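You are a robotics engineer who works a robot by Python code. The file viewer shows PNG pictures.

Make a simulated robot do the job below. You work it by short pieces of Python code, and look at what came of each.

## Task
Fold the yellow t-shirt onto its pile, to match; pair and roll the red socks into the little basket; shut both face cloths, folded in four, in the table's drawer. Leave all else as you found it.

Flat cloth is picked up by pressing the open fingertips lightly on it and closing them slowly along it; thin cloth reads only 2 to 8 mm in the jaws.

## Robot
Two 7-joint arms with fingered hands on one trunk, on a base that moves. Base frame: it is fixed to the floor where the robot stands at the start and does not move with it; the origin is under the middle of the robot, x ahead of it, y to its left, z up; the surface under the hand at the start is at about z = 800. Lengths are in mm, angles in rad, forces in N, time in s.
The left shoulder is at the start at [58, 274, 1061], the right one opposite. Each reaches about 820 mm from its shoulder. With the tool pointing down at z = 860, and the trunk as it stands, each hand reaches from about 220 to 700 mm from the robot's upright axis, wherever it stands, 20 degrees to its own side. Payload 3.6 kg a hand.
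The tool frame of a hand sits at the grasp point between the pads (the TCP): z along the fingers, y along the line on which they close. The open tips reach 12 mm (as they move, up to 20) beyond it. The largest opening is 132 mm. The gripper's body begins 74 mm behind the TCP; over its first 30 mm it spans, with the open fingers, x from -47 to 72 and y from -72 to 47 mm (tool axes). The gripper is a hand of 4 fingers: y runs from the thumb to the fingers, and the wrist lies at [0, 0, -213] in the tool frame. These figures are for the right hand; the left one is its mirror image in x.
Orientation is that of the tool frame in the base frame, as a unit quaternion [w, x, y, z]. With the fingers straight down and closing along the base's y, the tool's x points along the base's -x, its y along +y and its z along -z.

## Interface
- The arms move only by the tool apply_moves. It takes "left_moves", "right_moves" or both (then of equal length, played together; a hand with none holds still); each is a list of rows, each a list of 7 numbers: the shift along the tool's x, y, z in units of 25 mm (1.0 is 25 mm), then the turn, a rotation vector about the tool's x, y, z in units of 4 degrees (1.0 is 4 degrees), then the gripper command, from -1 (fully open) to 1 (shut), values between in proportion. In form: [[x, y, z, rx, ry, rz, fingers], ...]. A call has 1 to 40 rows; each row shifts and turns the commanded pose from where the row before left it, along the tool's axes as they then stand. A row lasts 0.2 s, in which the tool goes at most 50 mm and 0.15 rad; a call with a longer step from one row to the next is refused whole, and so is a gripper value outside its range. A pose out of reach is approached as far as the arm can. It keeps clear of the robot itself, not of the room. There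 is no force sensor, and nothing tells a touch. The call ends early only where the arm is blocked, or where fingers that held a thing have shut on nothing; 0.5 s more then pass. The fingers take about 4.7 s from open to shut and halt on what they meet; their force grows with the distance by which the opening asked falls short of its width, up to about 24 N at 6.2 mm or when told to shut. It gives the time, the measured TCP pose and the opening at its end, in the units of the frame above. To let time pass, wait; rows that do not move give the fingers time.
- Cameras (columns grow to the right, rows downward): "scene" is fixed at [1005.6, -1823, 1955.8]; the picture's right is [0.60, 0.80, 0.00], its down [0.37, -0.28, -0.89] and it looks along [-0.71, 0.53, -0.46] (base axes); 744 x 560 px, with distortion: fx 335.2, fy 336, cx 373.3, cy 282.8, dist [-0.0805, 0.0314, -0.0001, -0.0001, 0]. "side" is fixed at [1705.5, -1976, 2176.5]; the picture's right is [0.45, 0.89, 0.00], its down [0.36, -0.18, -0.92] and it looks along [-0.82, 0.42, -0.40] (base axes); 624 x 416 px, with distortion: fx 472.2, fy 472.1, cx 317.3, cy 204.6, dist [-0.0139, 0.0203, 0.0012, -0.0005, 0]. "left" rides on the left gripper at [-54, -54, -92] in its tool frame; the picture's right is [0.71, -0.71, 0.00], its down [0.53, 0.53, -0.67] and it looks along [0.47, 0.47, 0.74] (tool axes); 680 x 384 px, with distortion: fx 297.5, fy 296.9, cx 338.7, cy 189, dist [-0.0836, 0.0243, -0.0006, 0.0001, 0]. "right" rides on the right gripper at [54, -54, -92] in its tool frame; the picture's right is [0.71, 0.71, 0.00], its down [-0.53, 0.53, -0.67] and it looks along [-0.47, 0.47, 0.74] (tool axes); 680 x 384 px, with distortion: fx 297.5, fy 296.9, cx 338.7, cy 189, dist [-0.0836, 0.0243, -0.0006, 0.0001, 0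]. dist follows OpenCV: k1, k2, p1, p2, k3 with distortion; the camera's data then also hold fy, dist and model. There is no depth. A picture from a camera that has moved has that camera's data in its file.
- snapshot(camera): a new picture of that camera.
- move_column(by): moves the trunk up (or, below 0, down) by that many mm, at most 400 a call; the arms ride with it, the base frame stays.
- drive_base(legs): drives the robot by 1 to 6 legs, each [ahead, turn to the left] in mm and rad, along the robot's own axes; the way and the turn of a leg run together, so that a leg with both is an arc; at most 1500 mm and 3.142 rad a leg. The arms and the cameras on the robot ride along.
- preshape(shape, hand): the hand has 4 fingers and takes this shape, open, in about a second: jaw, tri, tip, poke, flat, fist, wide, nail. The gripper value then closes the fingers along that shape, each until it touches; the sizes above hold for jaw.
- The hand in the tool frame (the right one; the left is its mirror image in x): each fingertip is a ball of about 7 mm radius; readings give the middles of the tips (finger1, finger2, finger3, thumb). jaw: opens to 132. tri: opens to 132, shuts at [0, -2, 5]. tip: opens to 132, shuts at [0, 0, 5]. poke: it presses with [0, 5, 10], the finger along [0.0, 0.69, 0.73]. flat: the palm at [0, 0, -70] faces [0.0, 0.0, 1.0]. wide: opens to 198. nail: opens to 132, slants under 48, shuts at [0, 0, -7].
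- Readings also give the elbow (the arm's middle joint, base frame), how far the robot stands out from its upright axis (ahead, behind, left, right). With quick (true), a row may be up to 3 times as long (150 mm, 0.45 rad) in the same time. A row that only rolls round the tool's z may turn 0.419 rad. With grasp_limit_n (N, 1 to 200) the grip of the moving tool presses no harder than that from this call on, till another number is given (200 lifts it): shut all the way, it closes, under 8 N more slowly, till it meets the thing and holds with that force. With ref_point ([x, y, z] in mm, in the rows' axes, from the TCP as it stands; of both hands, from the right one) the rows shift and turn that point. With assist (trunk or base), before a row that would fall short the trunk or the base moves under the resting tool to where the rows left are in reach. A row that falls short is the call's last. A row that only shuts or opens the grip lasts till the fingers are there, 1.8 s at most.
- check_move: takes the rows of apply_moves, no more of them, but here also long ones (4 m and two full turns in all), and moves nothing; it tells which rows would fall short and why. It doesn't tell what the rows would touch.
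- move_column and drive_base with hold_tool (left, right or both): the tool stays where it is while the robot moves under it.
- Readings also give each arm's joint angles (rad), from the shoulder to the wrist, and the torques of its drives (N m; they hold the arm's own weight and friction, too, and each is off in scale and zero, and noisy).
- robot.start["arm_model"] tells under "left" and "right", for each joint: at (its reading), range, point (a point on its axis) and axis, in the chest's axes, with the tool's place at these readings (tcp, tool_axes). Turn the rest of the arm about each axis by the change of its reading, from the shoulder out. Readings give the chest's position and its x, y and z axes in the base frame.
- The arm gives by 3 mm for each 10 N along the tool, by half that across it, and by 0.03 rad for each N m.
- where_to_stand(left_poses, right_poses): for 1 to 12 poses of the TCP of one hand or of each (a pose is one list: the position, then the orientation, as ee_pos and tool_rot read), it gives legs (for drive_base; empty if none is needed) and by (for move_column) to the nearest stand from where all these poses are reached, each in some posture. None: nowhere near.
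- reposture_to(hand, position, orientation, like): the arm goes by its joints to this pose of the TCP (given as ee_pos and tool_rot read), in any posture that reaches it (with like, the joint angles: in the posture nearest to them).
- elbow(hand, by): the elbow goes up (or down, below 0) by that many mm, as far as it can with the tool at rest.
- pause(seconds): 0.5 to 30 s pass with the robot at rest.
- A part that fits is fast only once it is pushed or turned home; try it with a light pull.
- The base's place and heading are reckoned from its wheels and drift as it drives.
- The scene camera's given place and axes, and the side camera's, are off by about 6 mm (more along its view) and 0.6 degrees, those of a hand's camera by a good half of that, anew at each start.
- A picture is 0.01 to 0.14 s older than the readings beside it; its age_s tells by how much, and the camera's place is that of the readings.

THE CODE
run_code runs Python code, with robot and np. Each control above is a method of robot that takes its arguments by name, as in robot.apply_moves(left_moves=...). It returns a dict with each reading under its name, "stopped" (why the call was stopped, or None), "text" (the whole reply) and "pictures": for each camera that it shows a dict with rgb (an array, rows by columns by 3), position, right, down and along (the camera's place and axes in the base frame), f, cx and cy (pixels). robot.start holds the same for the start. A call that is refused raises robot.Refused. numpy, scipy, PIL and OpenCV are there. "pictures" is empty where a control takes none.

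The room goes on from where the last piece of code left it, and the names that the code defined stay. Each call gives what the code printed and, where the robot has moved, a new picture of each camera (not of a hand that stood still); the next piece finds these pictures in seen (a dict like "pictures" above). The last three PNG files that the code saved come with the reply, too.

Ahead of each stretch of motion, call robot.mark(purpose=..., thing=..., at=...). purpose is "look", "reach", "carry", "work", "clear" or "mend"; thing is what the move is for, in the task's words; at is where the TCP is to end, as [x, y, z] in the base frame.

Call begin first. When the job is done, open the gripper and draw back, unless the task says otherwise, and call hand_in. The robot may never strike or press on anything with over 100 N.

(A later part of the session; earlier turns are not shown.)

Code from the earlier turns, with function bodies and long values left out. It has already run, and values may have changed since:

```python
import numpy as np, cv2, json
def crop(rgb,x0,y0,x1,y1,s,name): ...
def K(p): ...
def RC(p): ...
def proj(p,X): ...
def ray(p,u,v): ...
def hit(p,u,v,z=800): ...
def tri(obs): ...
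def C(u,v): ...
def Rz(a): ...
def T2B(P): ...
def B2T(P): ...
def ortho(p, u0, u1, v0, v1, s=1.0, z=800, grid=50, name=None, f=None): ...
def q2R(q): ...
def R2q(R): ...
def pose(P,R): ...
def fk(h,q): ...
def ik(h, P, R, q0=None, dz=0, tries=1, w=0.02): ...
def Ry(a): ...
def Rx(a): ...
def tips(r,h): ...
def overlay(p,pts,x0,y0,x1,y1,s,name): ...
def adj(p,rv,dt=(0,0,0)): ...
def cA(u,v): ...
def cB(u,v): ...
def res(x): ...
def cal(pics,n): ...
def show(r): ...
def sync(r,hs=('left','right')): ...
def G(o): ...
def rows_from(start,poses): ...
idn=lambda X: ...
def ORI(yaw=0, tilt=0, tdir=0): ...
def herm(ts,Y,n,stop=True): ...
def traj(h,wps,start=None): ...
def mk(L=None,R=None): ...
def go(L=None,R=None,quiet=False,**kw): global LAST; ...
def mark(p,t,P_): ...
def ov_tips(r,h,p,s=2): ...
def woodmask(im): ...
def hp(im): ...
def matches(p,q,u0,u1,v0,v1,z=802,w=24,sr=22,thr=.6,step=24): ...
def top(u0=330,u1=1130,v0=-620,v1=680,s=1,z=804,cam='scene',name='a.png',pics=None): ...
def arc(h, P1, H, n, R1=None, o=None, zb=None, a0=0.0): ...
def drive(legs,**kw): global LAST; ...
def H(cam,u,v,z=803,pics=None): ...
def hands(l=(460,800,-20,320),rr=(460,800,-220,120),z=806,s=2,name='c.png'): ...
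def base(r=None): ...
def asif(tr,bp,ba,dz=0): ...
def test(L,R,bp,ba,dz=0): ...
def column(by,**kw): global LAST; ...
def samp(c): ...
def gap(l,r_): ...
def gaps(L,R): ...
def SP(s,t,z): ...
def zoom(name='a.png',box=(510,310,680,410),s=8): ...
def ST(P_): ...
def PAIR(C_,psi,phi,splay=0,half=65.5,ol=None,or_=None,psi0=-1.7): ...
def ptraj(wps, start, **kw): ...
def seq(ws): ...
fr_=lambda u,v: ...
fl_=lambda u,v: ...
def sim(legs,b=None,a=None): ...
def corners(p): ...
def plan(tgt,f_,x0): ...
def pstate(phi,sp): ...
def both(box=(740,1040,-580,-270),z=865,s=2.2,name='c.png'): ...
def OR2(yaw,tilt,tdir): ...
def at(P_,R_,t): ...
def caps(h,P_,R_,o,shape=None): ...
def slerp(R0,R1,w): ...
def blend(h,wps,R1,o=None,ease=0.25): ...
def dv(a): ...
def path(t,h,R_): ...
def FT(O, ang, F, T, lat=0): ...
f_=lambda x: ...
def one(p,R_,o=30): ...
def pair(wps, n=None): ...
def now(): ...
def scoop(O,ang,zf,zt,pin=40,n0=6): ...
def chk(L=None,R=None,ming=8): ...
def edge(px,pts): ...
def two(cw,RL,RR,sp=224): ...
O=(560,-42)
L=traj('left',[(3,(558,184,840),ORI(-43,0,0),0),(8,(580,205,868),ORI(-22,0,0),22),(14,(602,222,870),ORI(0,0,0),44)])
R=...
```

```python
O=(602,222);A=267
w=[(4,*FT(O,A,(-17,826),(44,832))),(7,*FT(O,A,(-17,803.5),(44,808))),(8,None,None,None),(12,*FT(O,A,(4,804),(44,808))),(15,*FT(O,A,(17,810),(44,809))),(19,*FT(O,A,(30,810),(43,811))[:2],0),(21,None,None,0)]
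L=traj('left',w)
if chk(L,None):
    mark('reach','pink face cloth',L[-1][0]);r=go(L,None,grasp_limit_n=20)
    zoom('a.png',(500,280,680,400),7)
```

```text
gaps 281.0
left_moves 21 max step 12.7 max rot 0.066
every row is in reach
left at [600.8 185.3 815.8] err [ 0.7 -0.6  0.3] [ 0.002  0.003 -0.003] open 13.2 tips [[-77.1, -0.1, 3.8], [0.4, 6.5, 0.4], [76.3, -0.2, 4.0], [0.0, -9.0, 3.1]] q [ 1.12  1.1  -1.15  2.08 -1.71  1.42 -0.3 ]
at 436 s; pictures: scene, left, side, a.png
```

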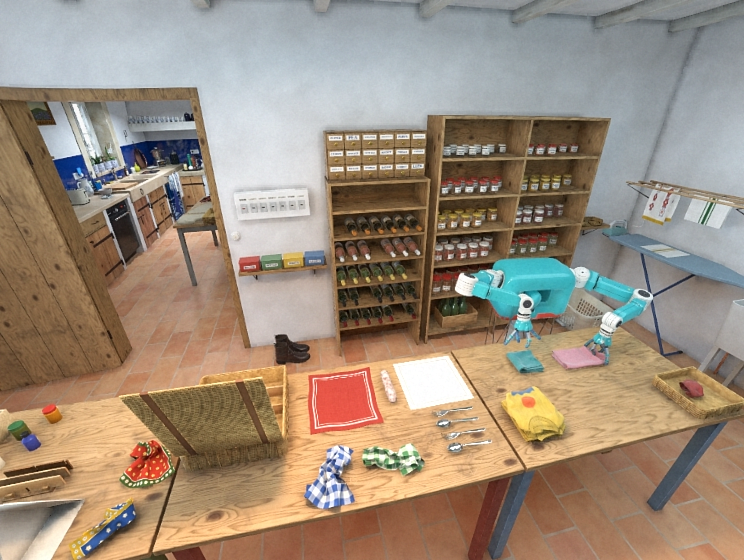

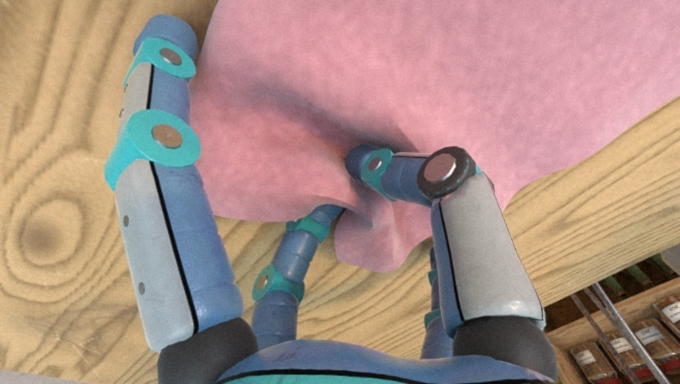

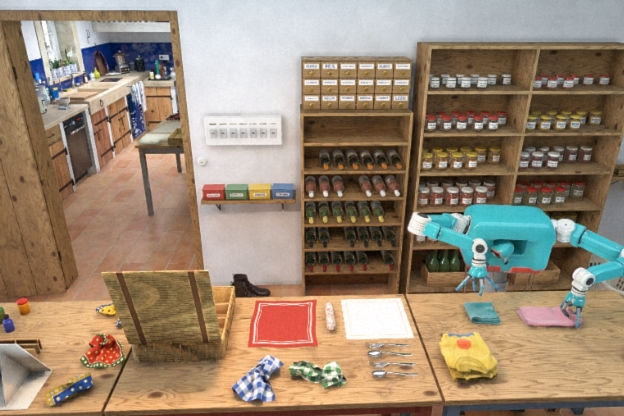

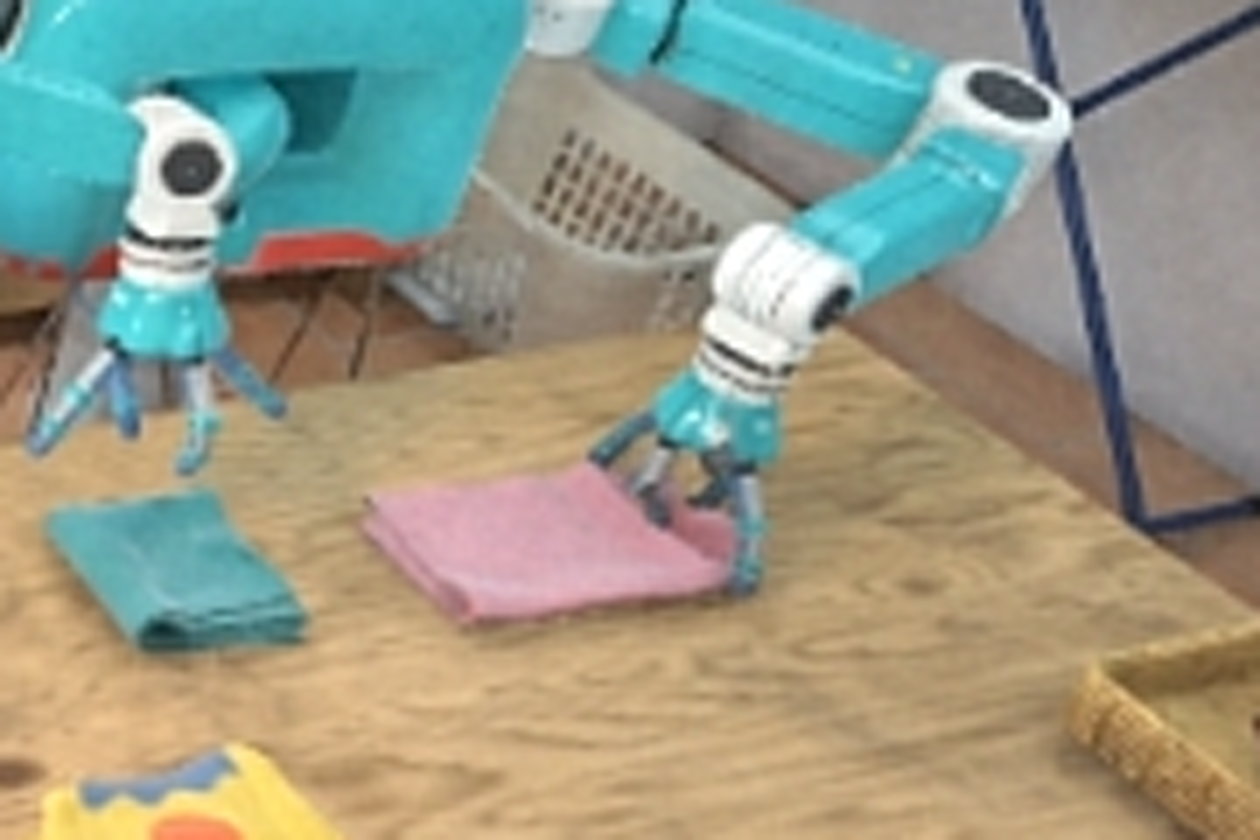

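```python
p=robot.snapshot(camera='left')['pictures']['left'];crop(p['rgb'],190,80,530,320,4,'a.png')
top(400,850,-200,350,2,806,name='b.png')
s=robot.snapshot(camera='side')['pictures']['side'];crop(s['rgb'],500,280,610,345,10,'c.png')
```

```text
at 436 s; pictures: a.png, b.png, c.png
```

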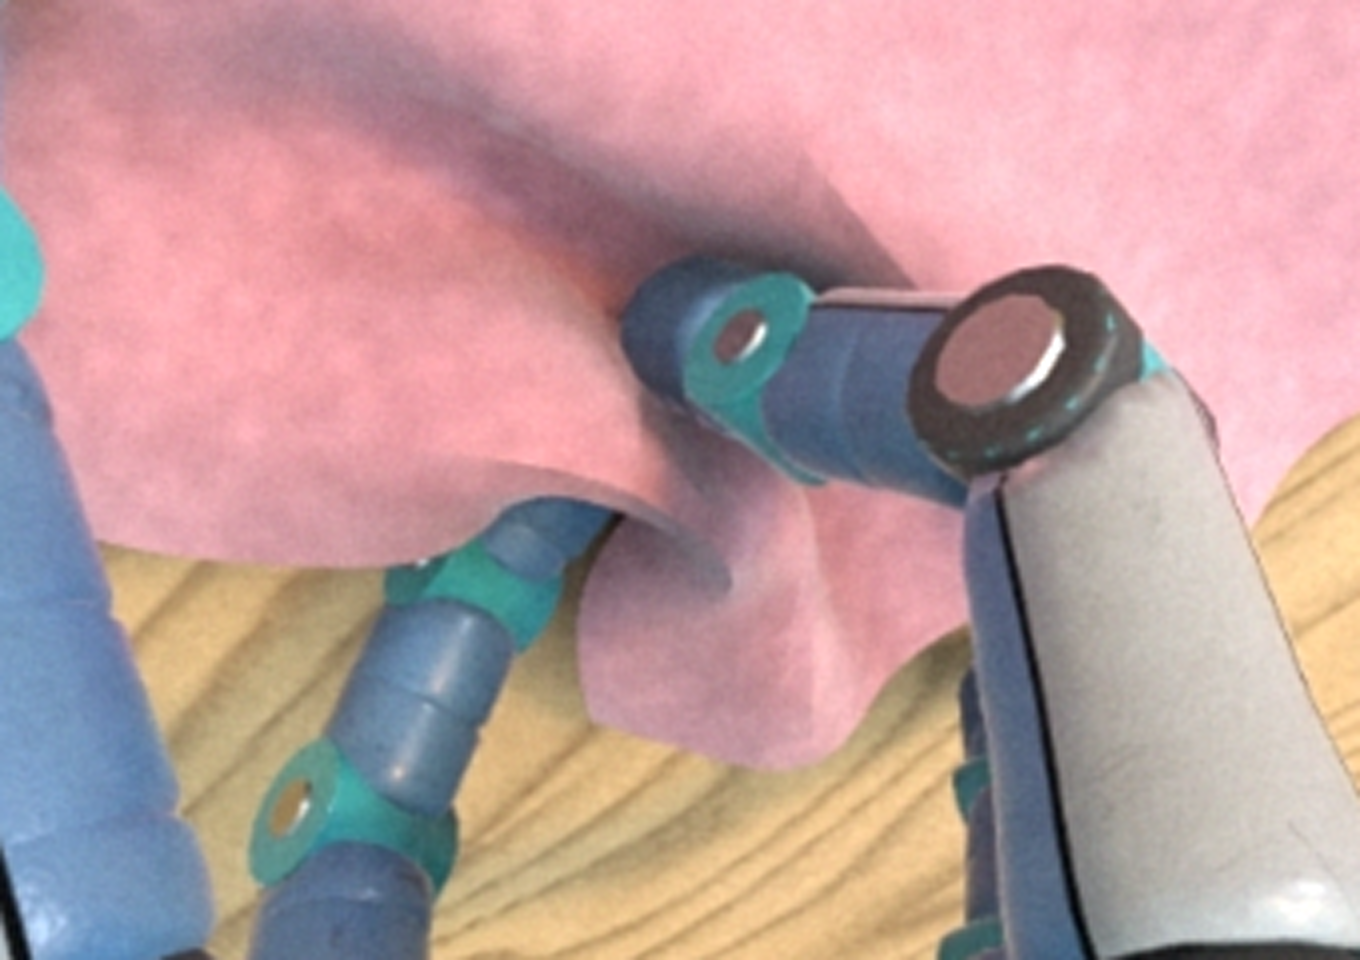

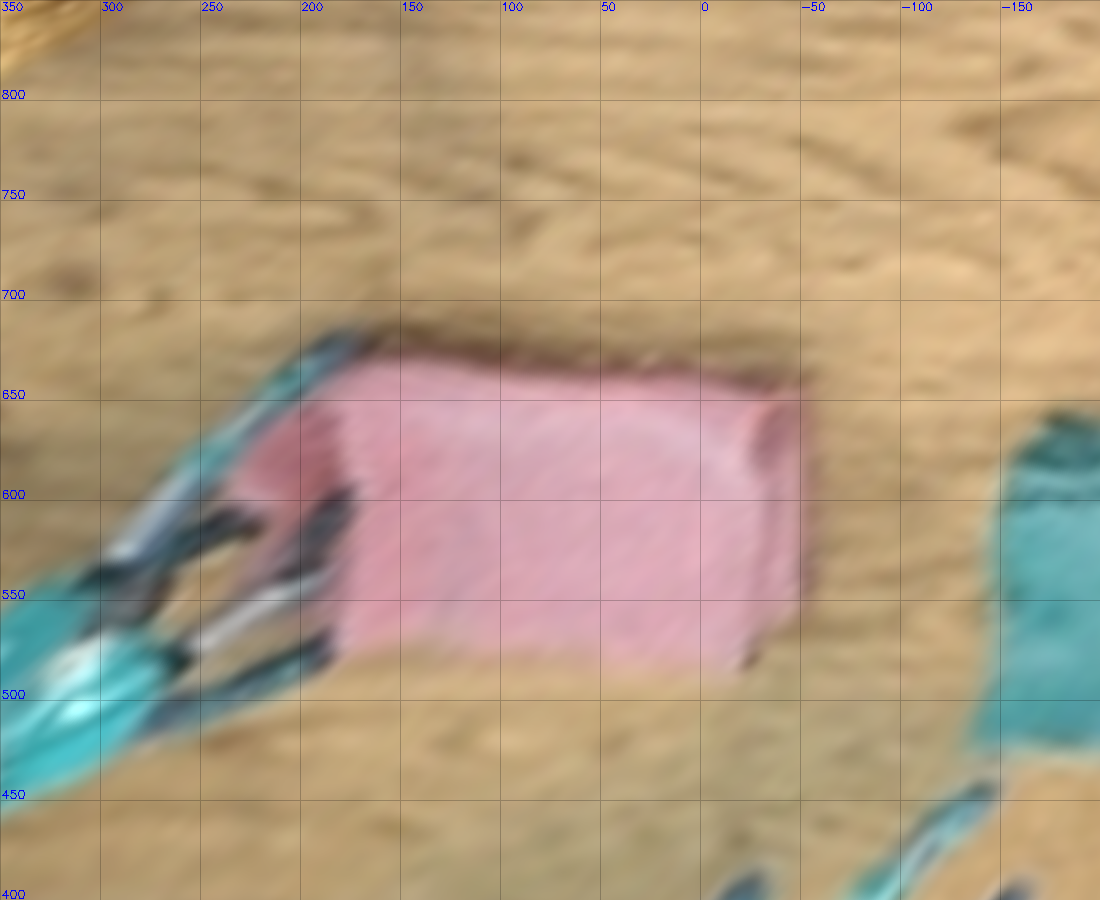

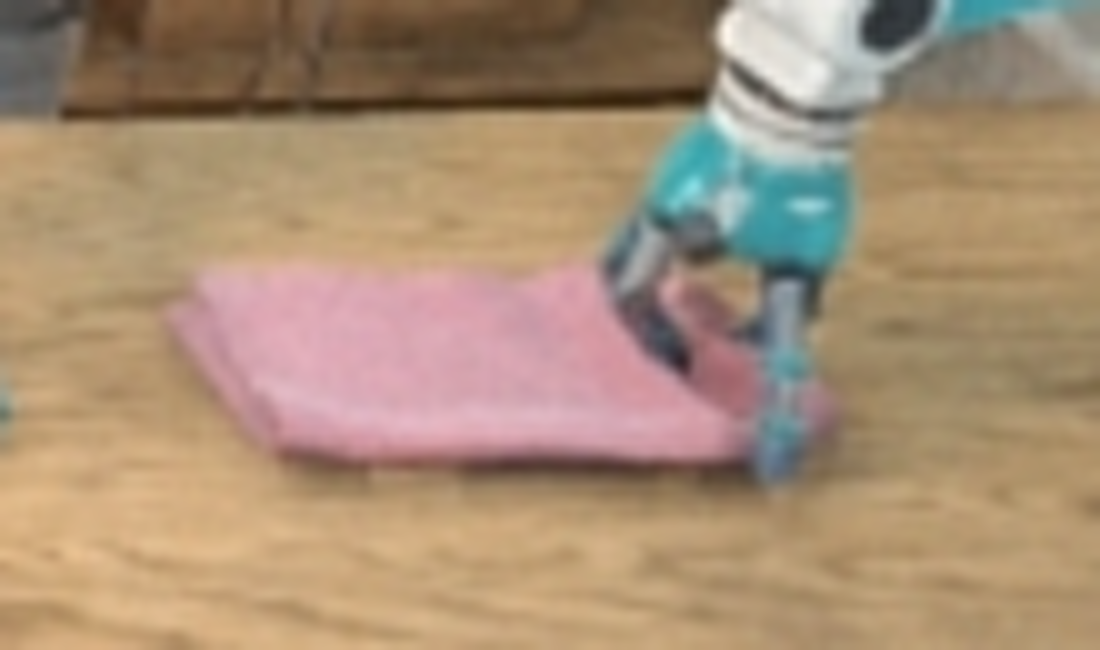

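```python
L=blend('left',[(3,(600,178,842)),(8,(598,140,885))],ORI(-3,10,87))
if chk(L,None):
    mark('work','pink face cloth',L[-1][0]);r=go(L,None)
    zoom('a.png',(500,280,680,400),7);s=robot.snapshot(camera='side')['pictures']['side'];crop(s['rgb'],500,280,610,345,10,'c.png');top(400,850,-200,350,2,806,name='b.png')
```

```text
gaps 224.0
left_moves 8 max step 15.0 max rot 0.035
every row is in reach
left at [599.  138.8 884.4] err [ 1.  -1.2 -0.6] [ 0.001 -0.005 -0.001] open 12.9 tips [[-77.1, -0.1, 3.8], [-0.3, 6.9, 2.3], [76.3, -0.2, 4.0], [0.0, -9.0, 3.1]] q [ 1.4   0.87 -1.19  2.   -1.61  1.76 -0.09]
at 439 s; pictures: scene, left, side, a.png, c.png, b.png
```

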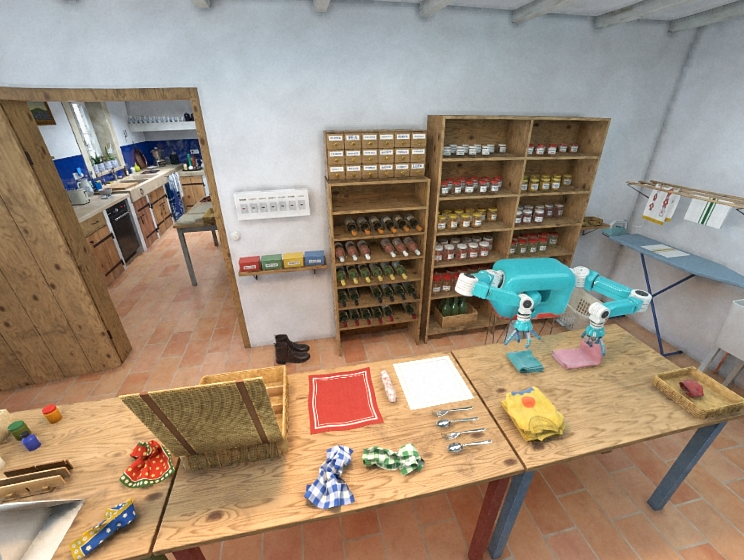

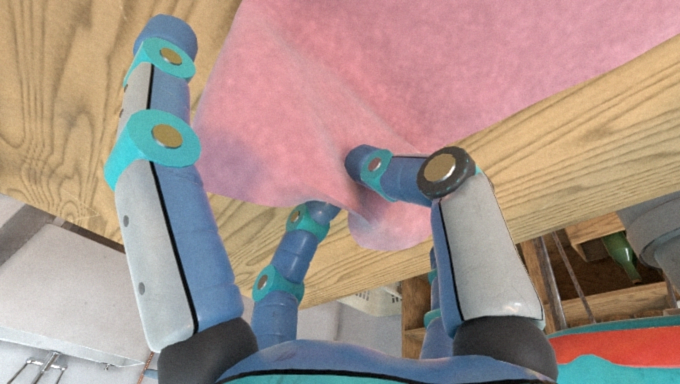

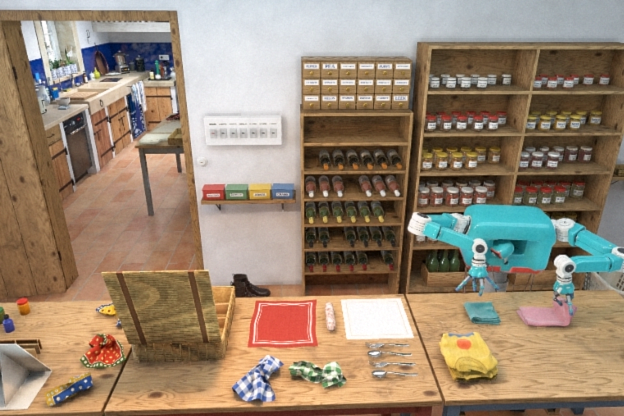

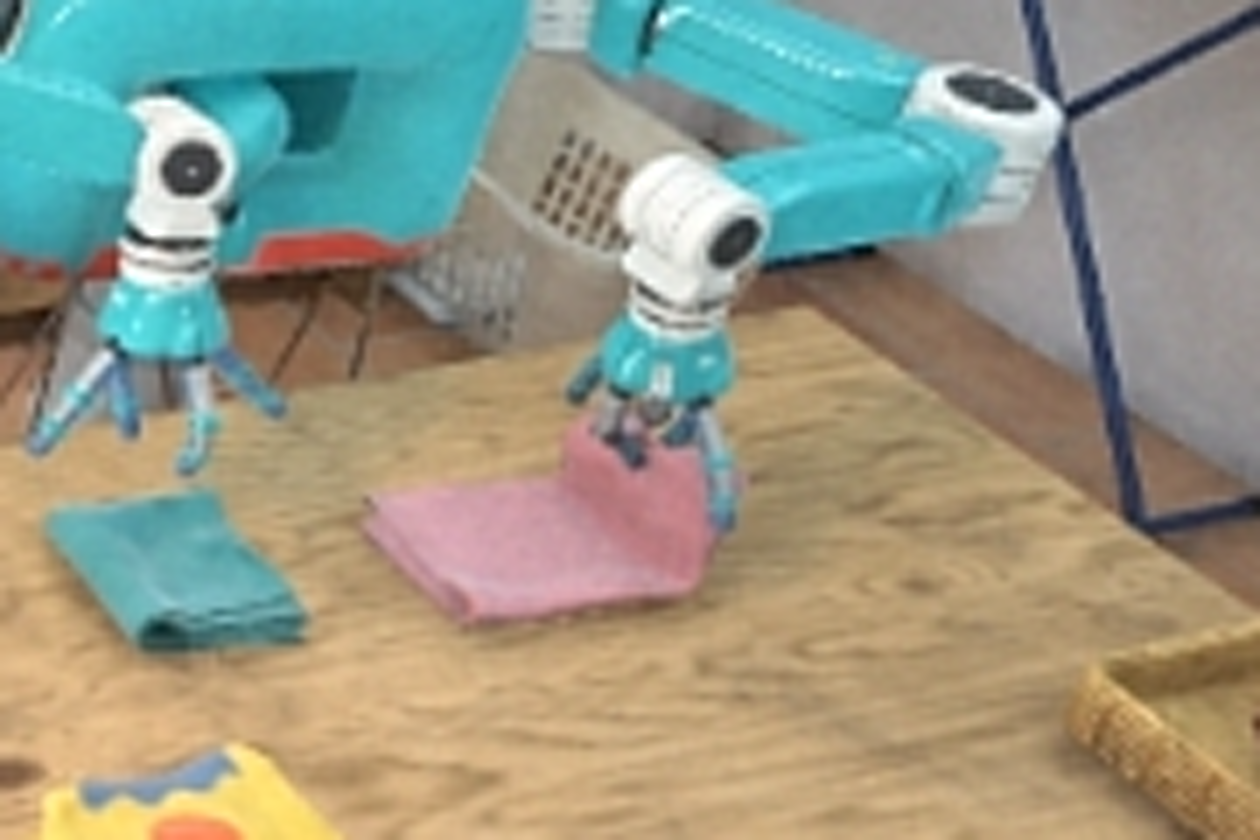

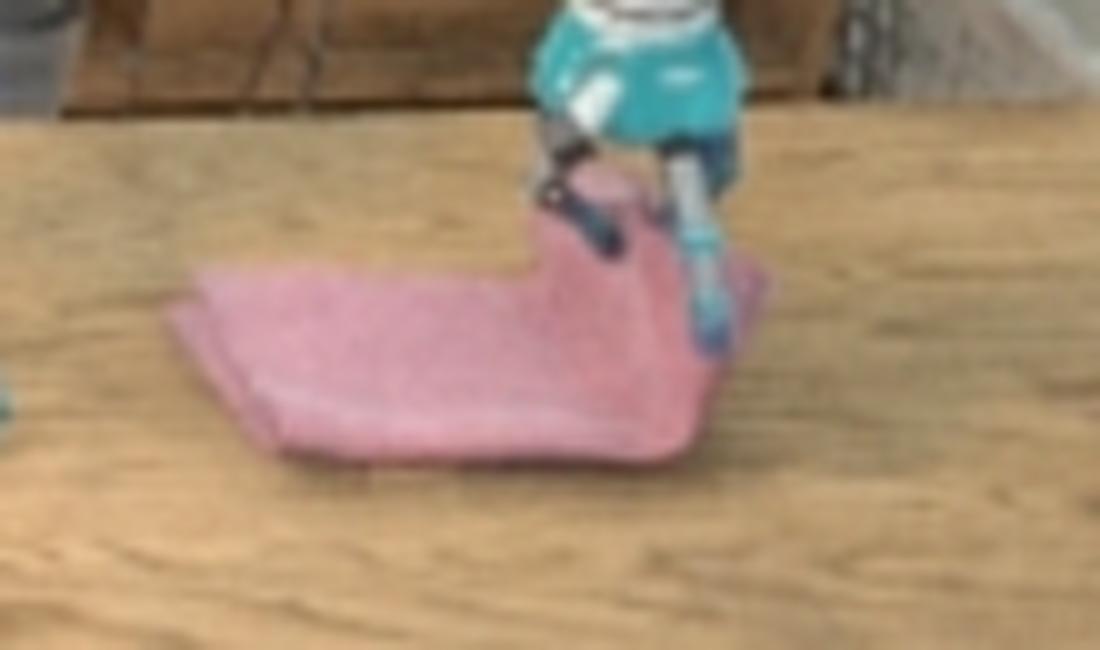

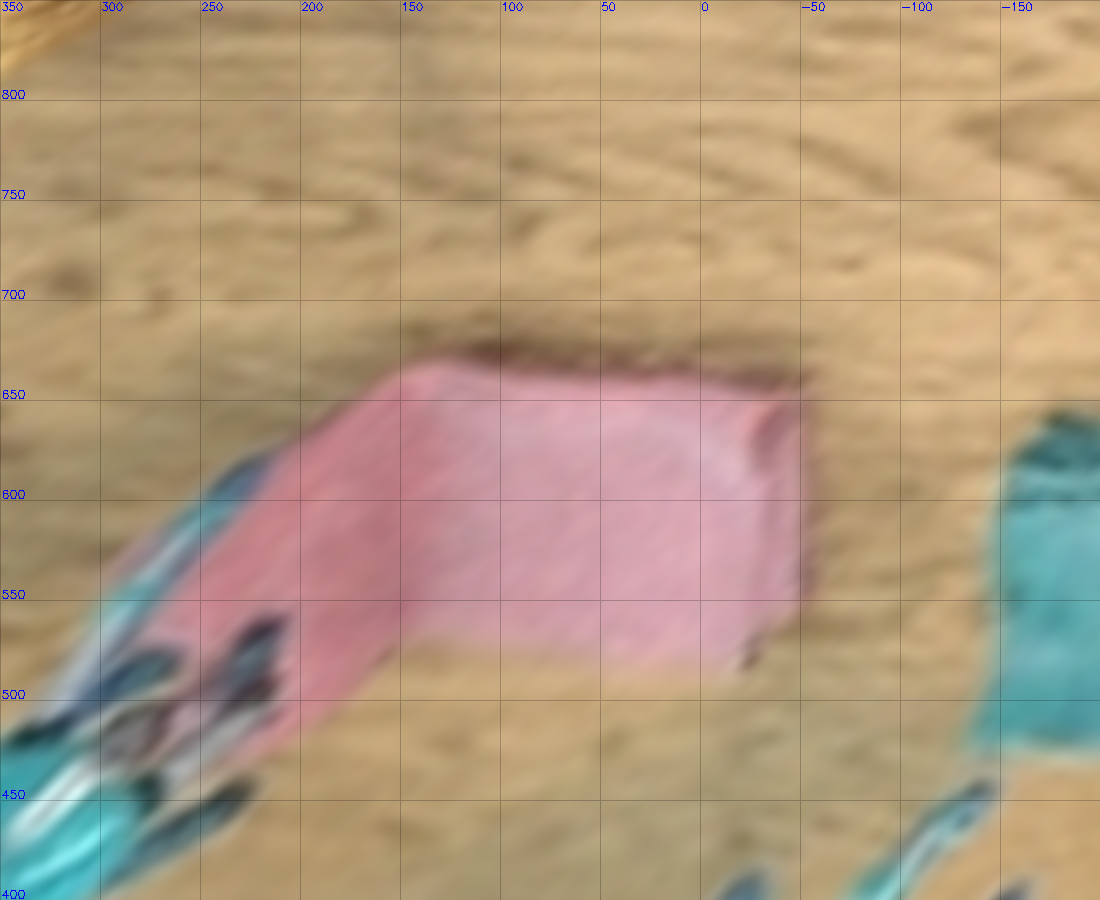

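```python
p=robot.snapshot(camera='left')['pictures']['left']
im=np.array(p['rgb']).copy()
for q in [(535,225,804),(570,225,804),(600,225,804),(630,222,804),(535,190,804),(535,160,804),(600,190,804)]:
    uv=proj(p,T2B(np.array(q,float)));print(q,np.round(uv));cv2.circle(im,(int(uv[0]),int(uv[1])),3,(0,0,0),-1)
crop(im,150,0,600,330,3,'a.png')
```

```text
(535, 225, 804) [341. 194.]
(570, 225, 804) [308. 172.]
(600, 225, 804) [277. 151.]
(630, 222, 804) [245. 125.]
(535, 190, 804) [370. 175.]
(535, 160, 804) [401. 156.]
(600, 190, 804) [304. 125.]
at 439 s; pictures: a.png
```

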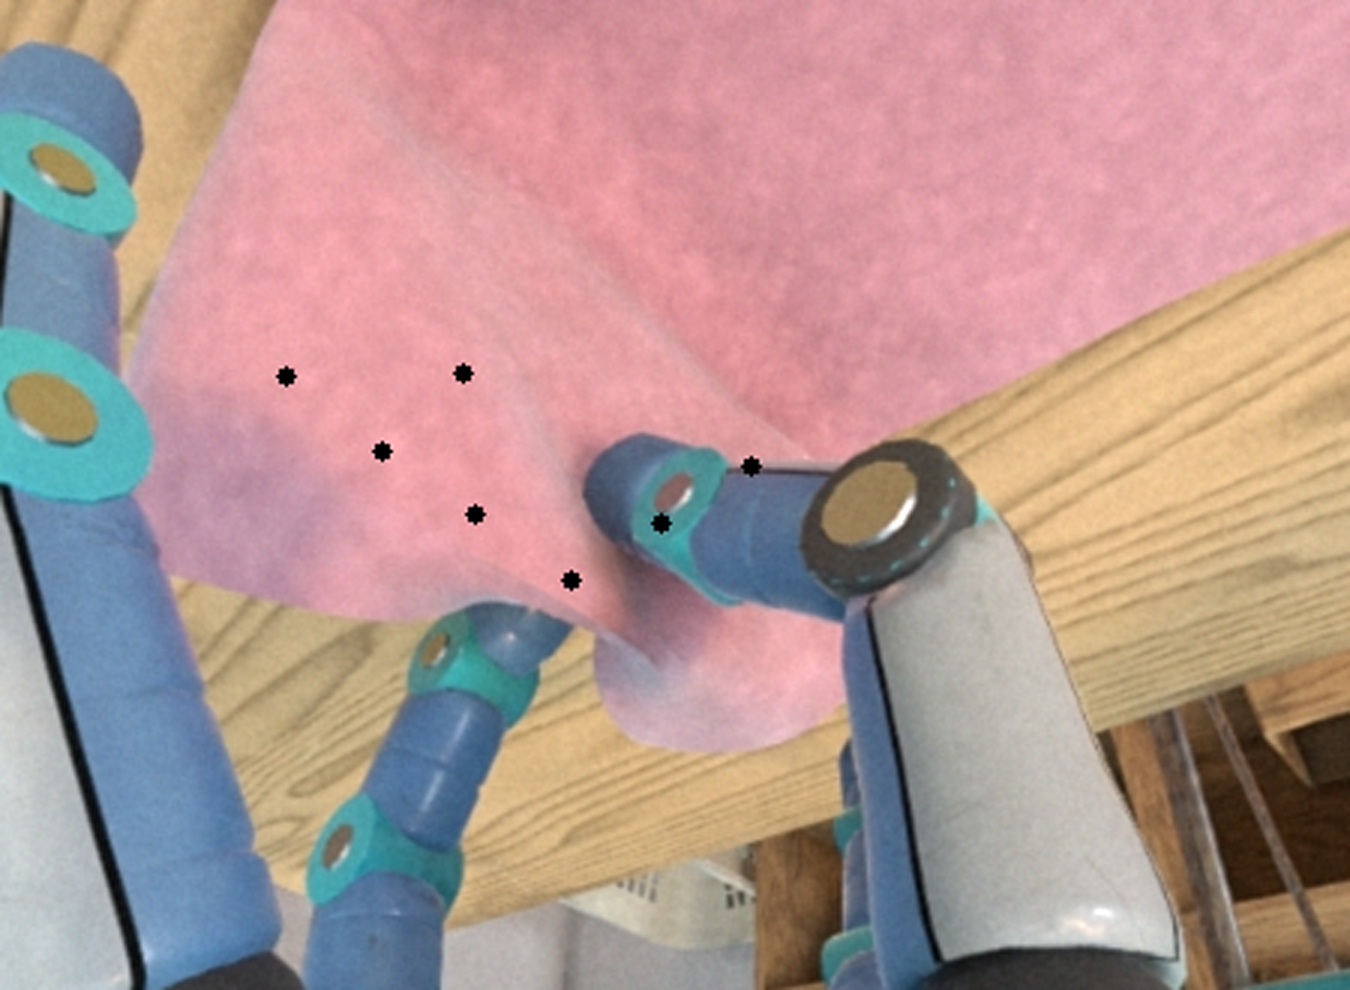

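```python
L=blend('left',[(3,(596,108,900)),(7,(594,62,898))],ORI(-3,20,87))
if chk(L,None):
    mark('work','pink face cloth',L[-1][0]);r=go(L,None)
    zoom('a.png',(500,280,680,400),7);s=robot.snapshot(camera='side')['pictures']['side'];crop(s['rgb'],500,280,610,345,10,'c.png');top(400,850,-200,350,2,806,name='b.png')
```

```text
gaps 145.0
left_moves 7 max step 15.2 max rot 0.028
every row is in reach
left at [594.1  60.9 896.7] err [ 0.1 -1.1 -1.3] [ 0.005 -0.    -0.004] open 12.9 tips [[-77.1, -0.1, 3.8], [0.2, 8.6, 2.1], [76.3, -0.2, 4.0], [0.2, -7.7, 1.8]] q [ 1.69  0.56 -1.45  1.72 -1.46  1.75 -0.  ]
at 441 s; pictures: scene, left, side, a.png, c.png, b.png
```

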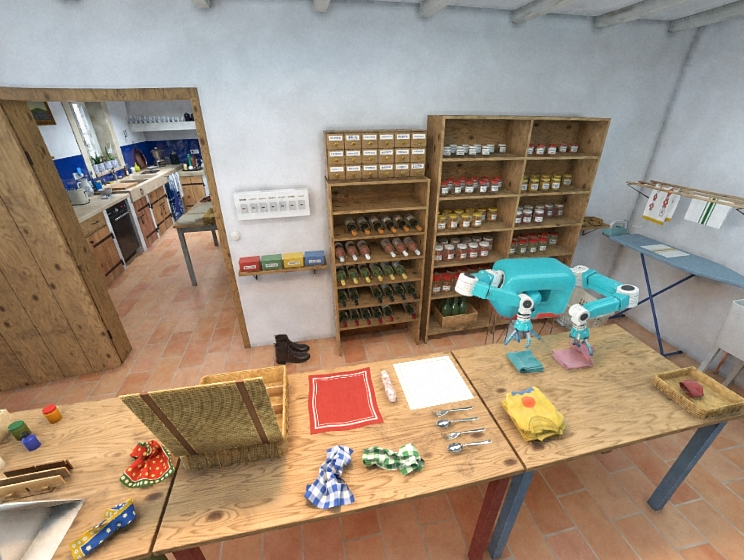

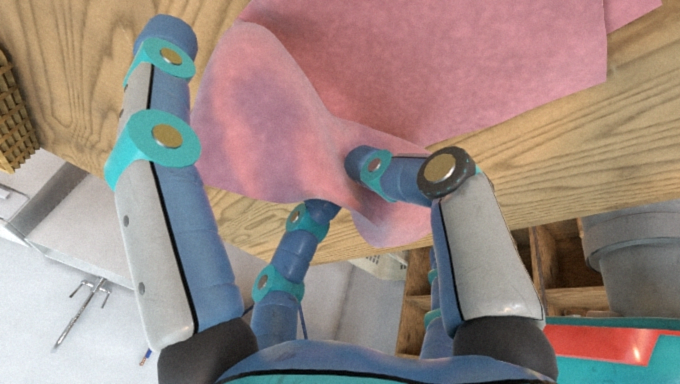

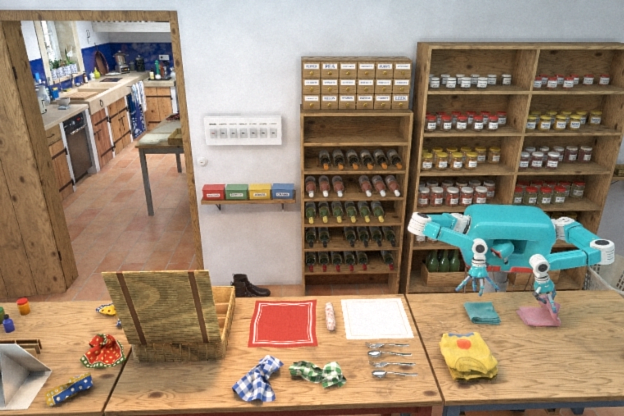

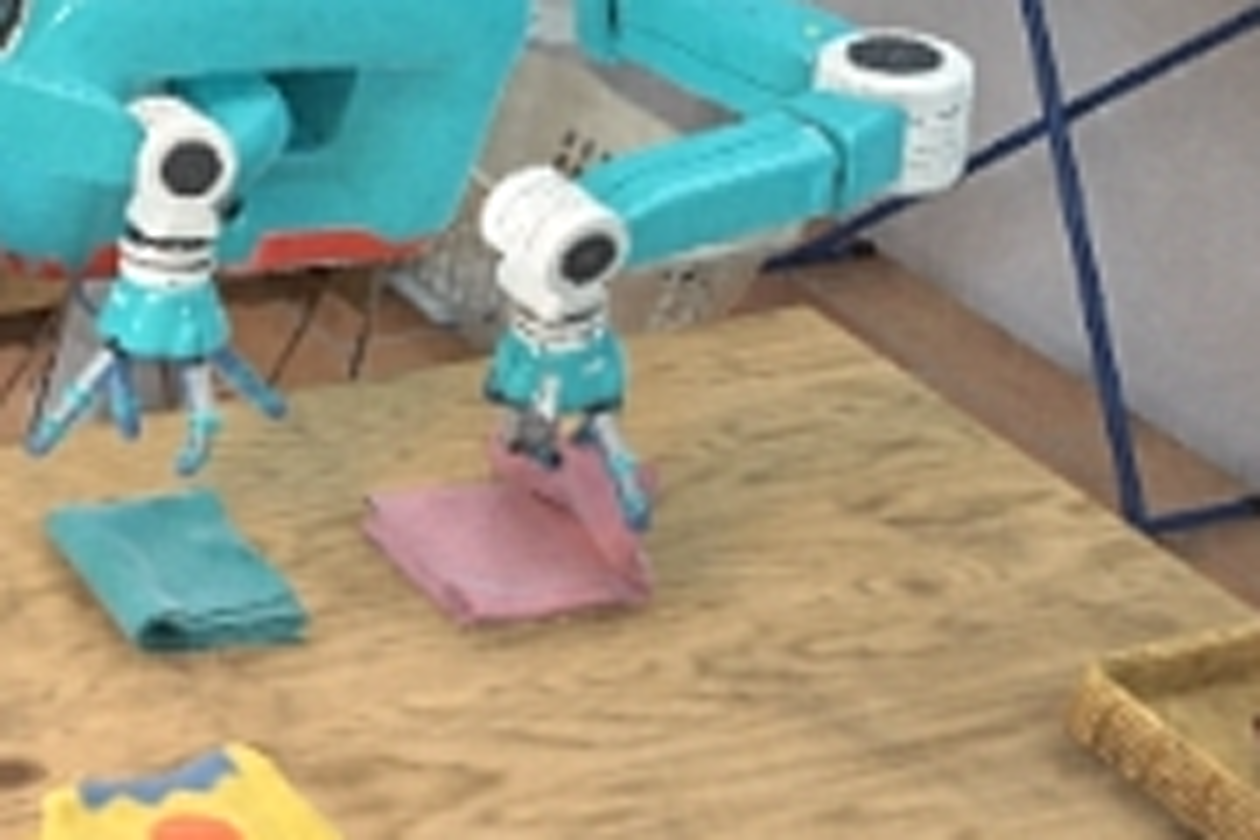

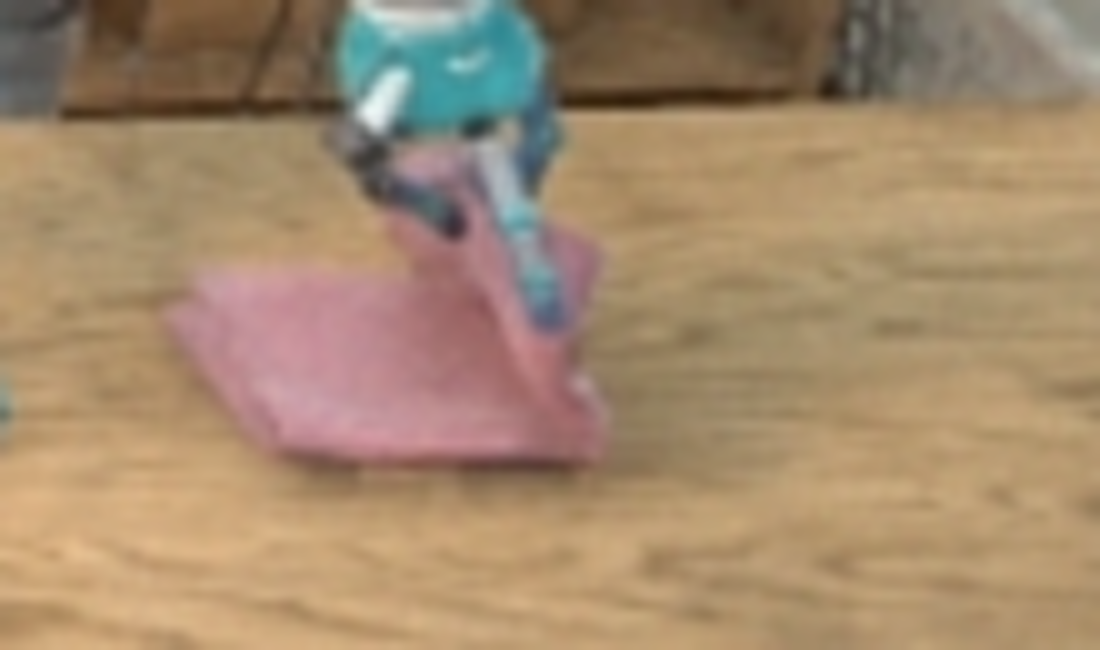

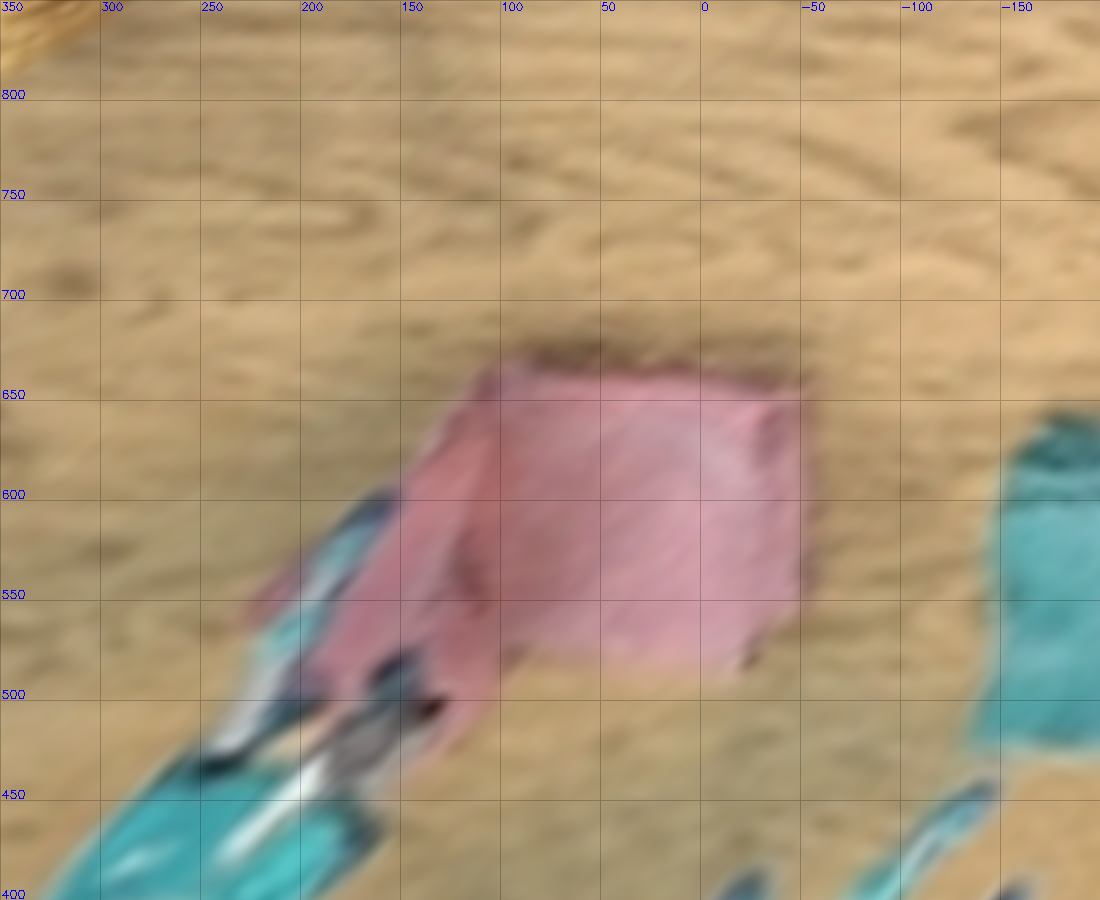

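```python
p=robot.snapshot(camera='left')['pictures']['left']
ortho(p,480,720,-110,190,4,z=806,name='a.png')
for uv,z in (((661,5),804),((607,78),809),((607,35),809),((500,122),809),((435,150),809)):print(uv,B2T(hit(p,*uv,z)).round(1))
print(B2T(p['position']))
```

```text
(661, 5) [530.3 -46.7 804. ]
(607, 78) [509.1 -22.1 809. ]
(607, 35) [533.  -28.4 809. ]
(500, 122) [511.5  32.8 809. ]
(435, 150) [512.4  80.8 809. ]
[643.80634153 -23.92999373 964.9       ]
at 441 s; pictures: a.png
```

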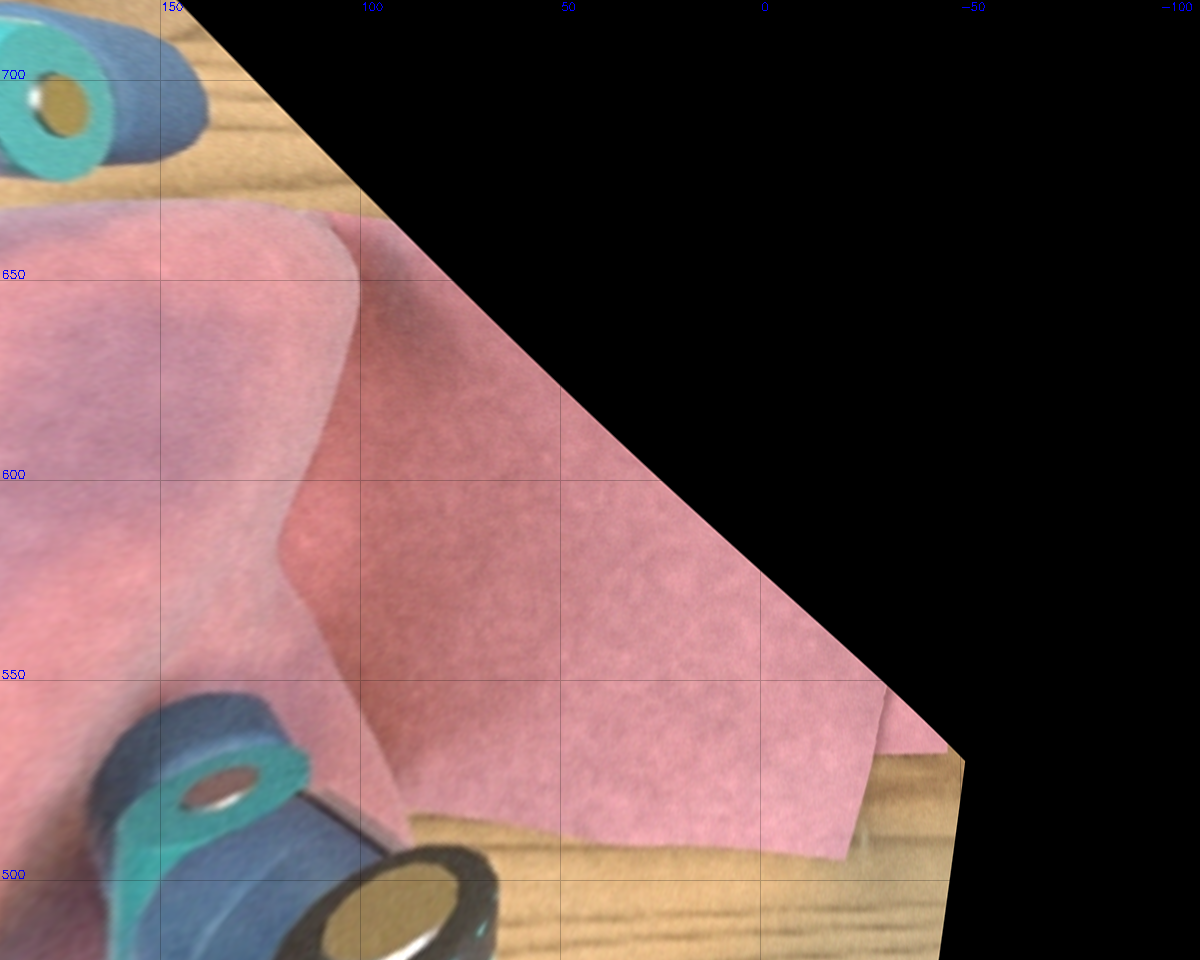

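```python
L=blend('left',[(4,(593,22,874)),(10,(592,-6,831))],ORI(-3,34,87))
if chk(L,None):
    mark('work','pink face cloth',L[-1][0]);r=go(L,None)
    zoom('a.png',(500,280,680,400),7);s=robot.snapshot(camera='side')['pictures']['side'];crop(s['rgb'],480,280,590,345,10,'c.png');top(400,850,-200,350,2,806,name='b.png')
```

```text
gaps [139, 123, 106, 91, 79, 66, 53, 42, 33, 29]
left_moves 10 max step 15.5 max rot 0.027
every row is in reach
left at [592.5  -6.5 830.7] err [ 0.5 -0.5 -0.3] [-0.001 -0.002  0.003] open 12.9 tips [[-77.1, -0.1, 3.8], [-0.5, 7.9, 2.6], [76.3, -0.2, 4.0], [0.2, -7.7, 1.8]] q [ 1.76  0.12 -1.7   1.24 -1.39  1.76 -0.08]
at 444 s; pictures: scene, left, side, a.png, c.png, b.png
```

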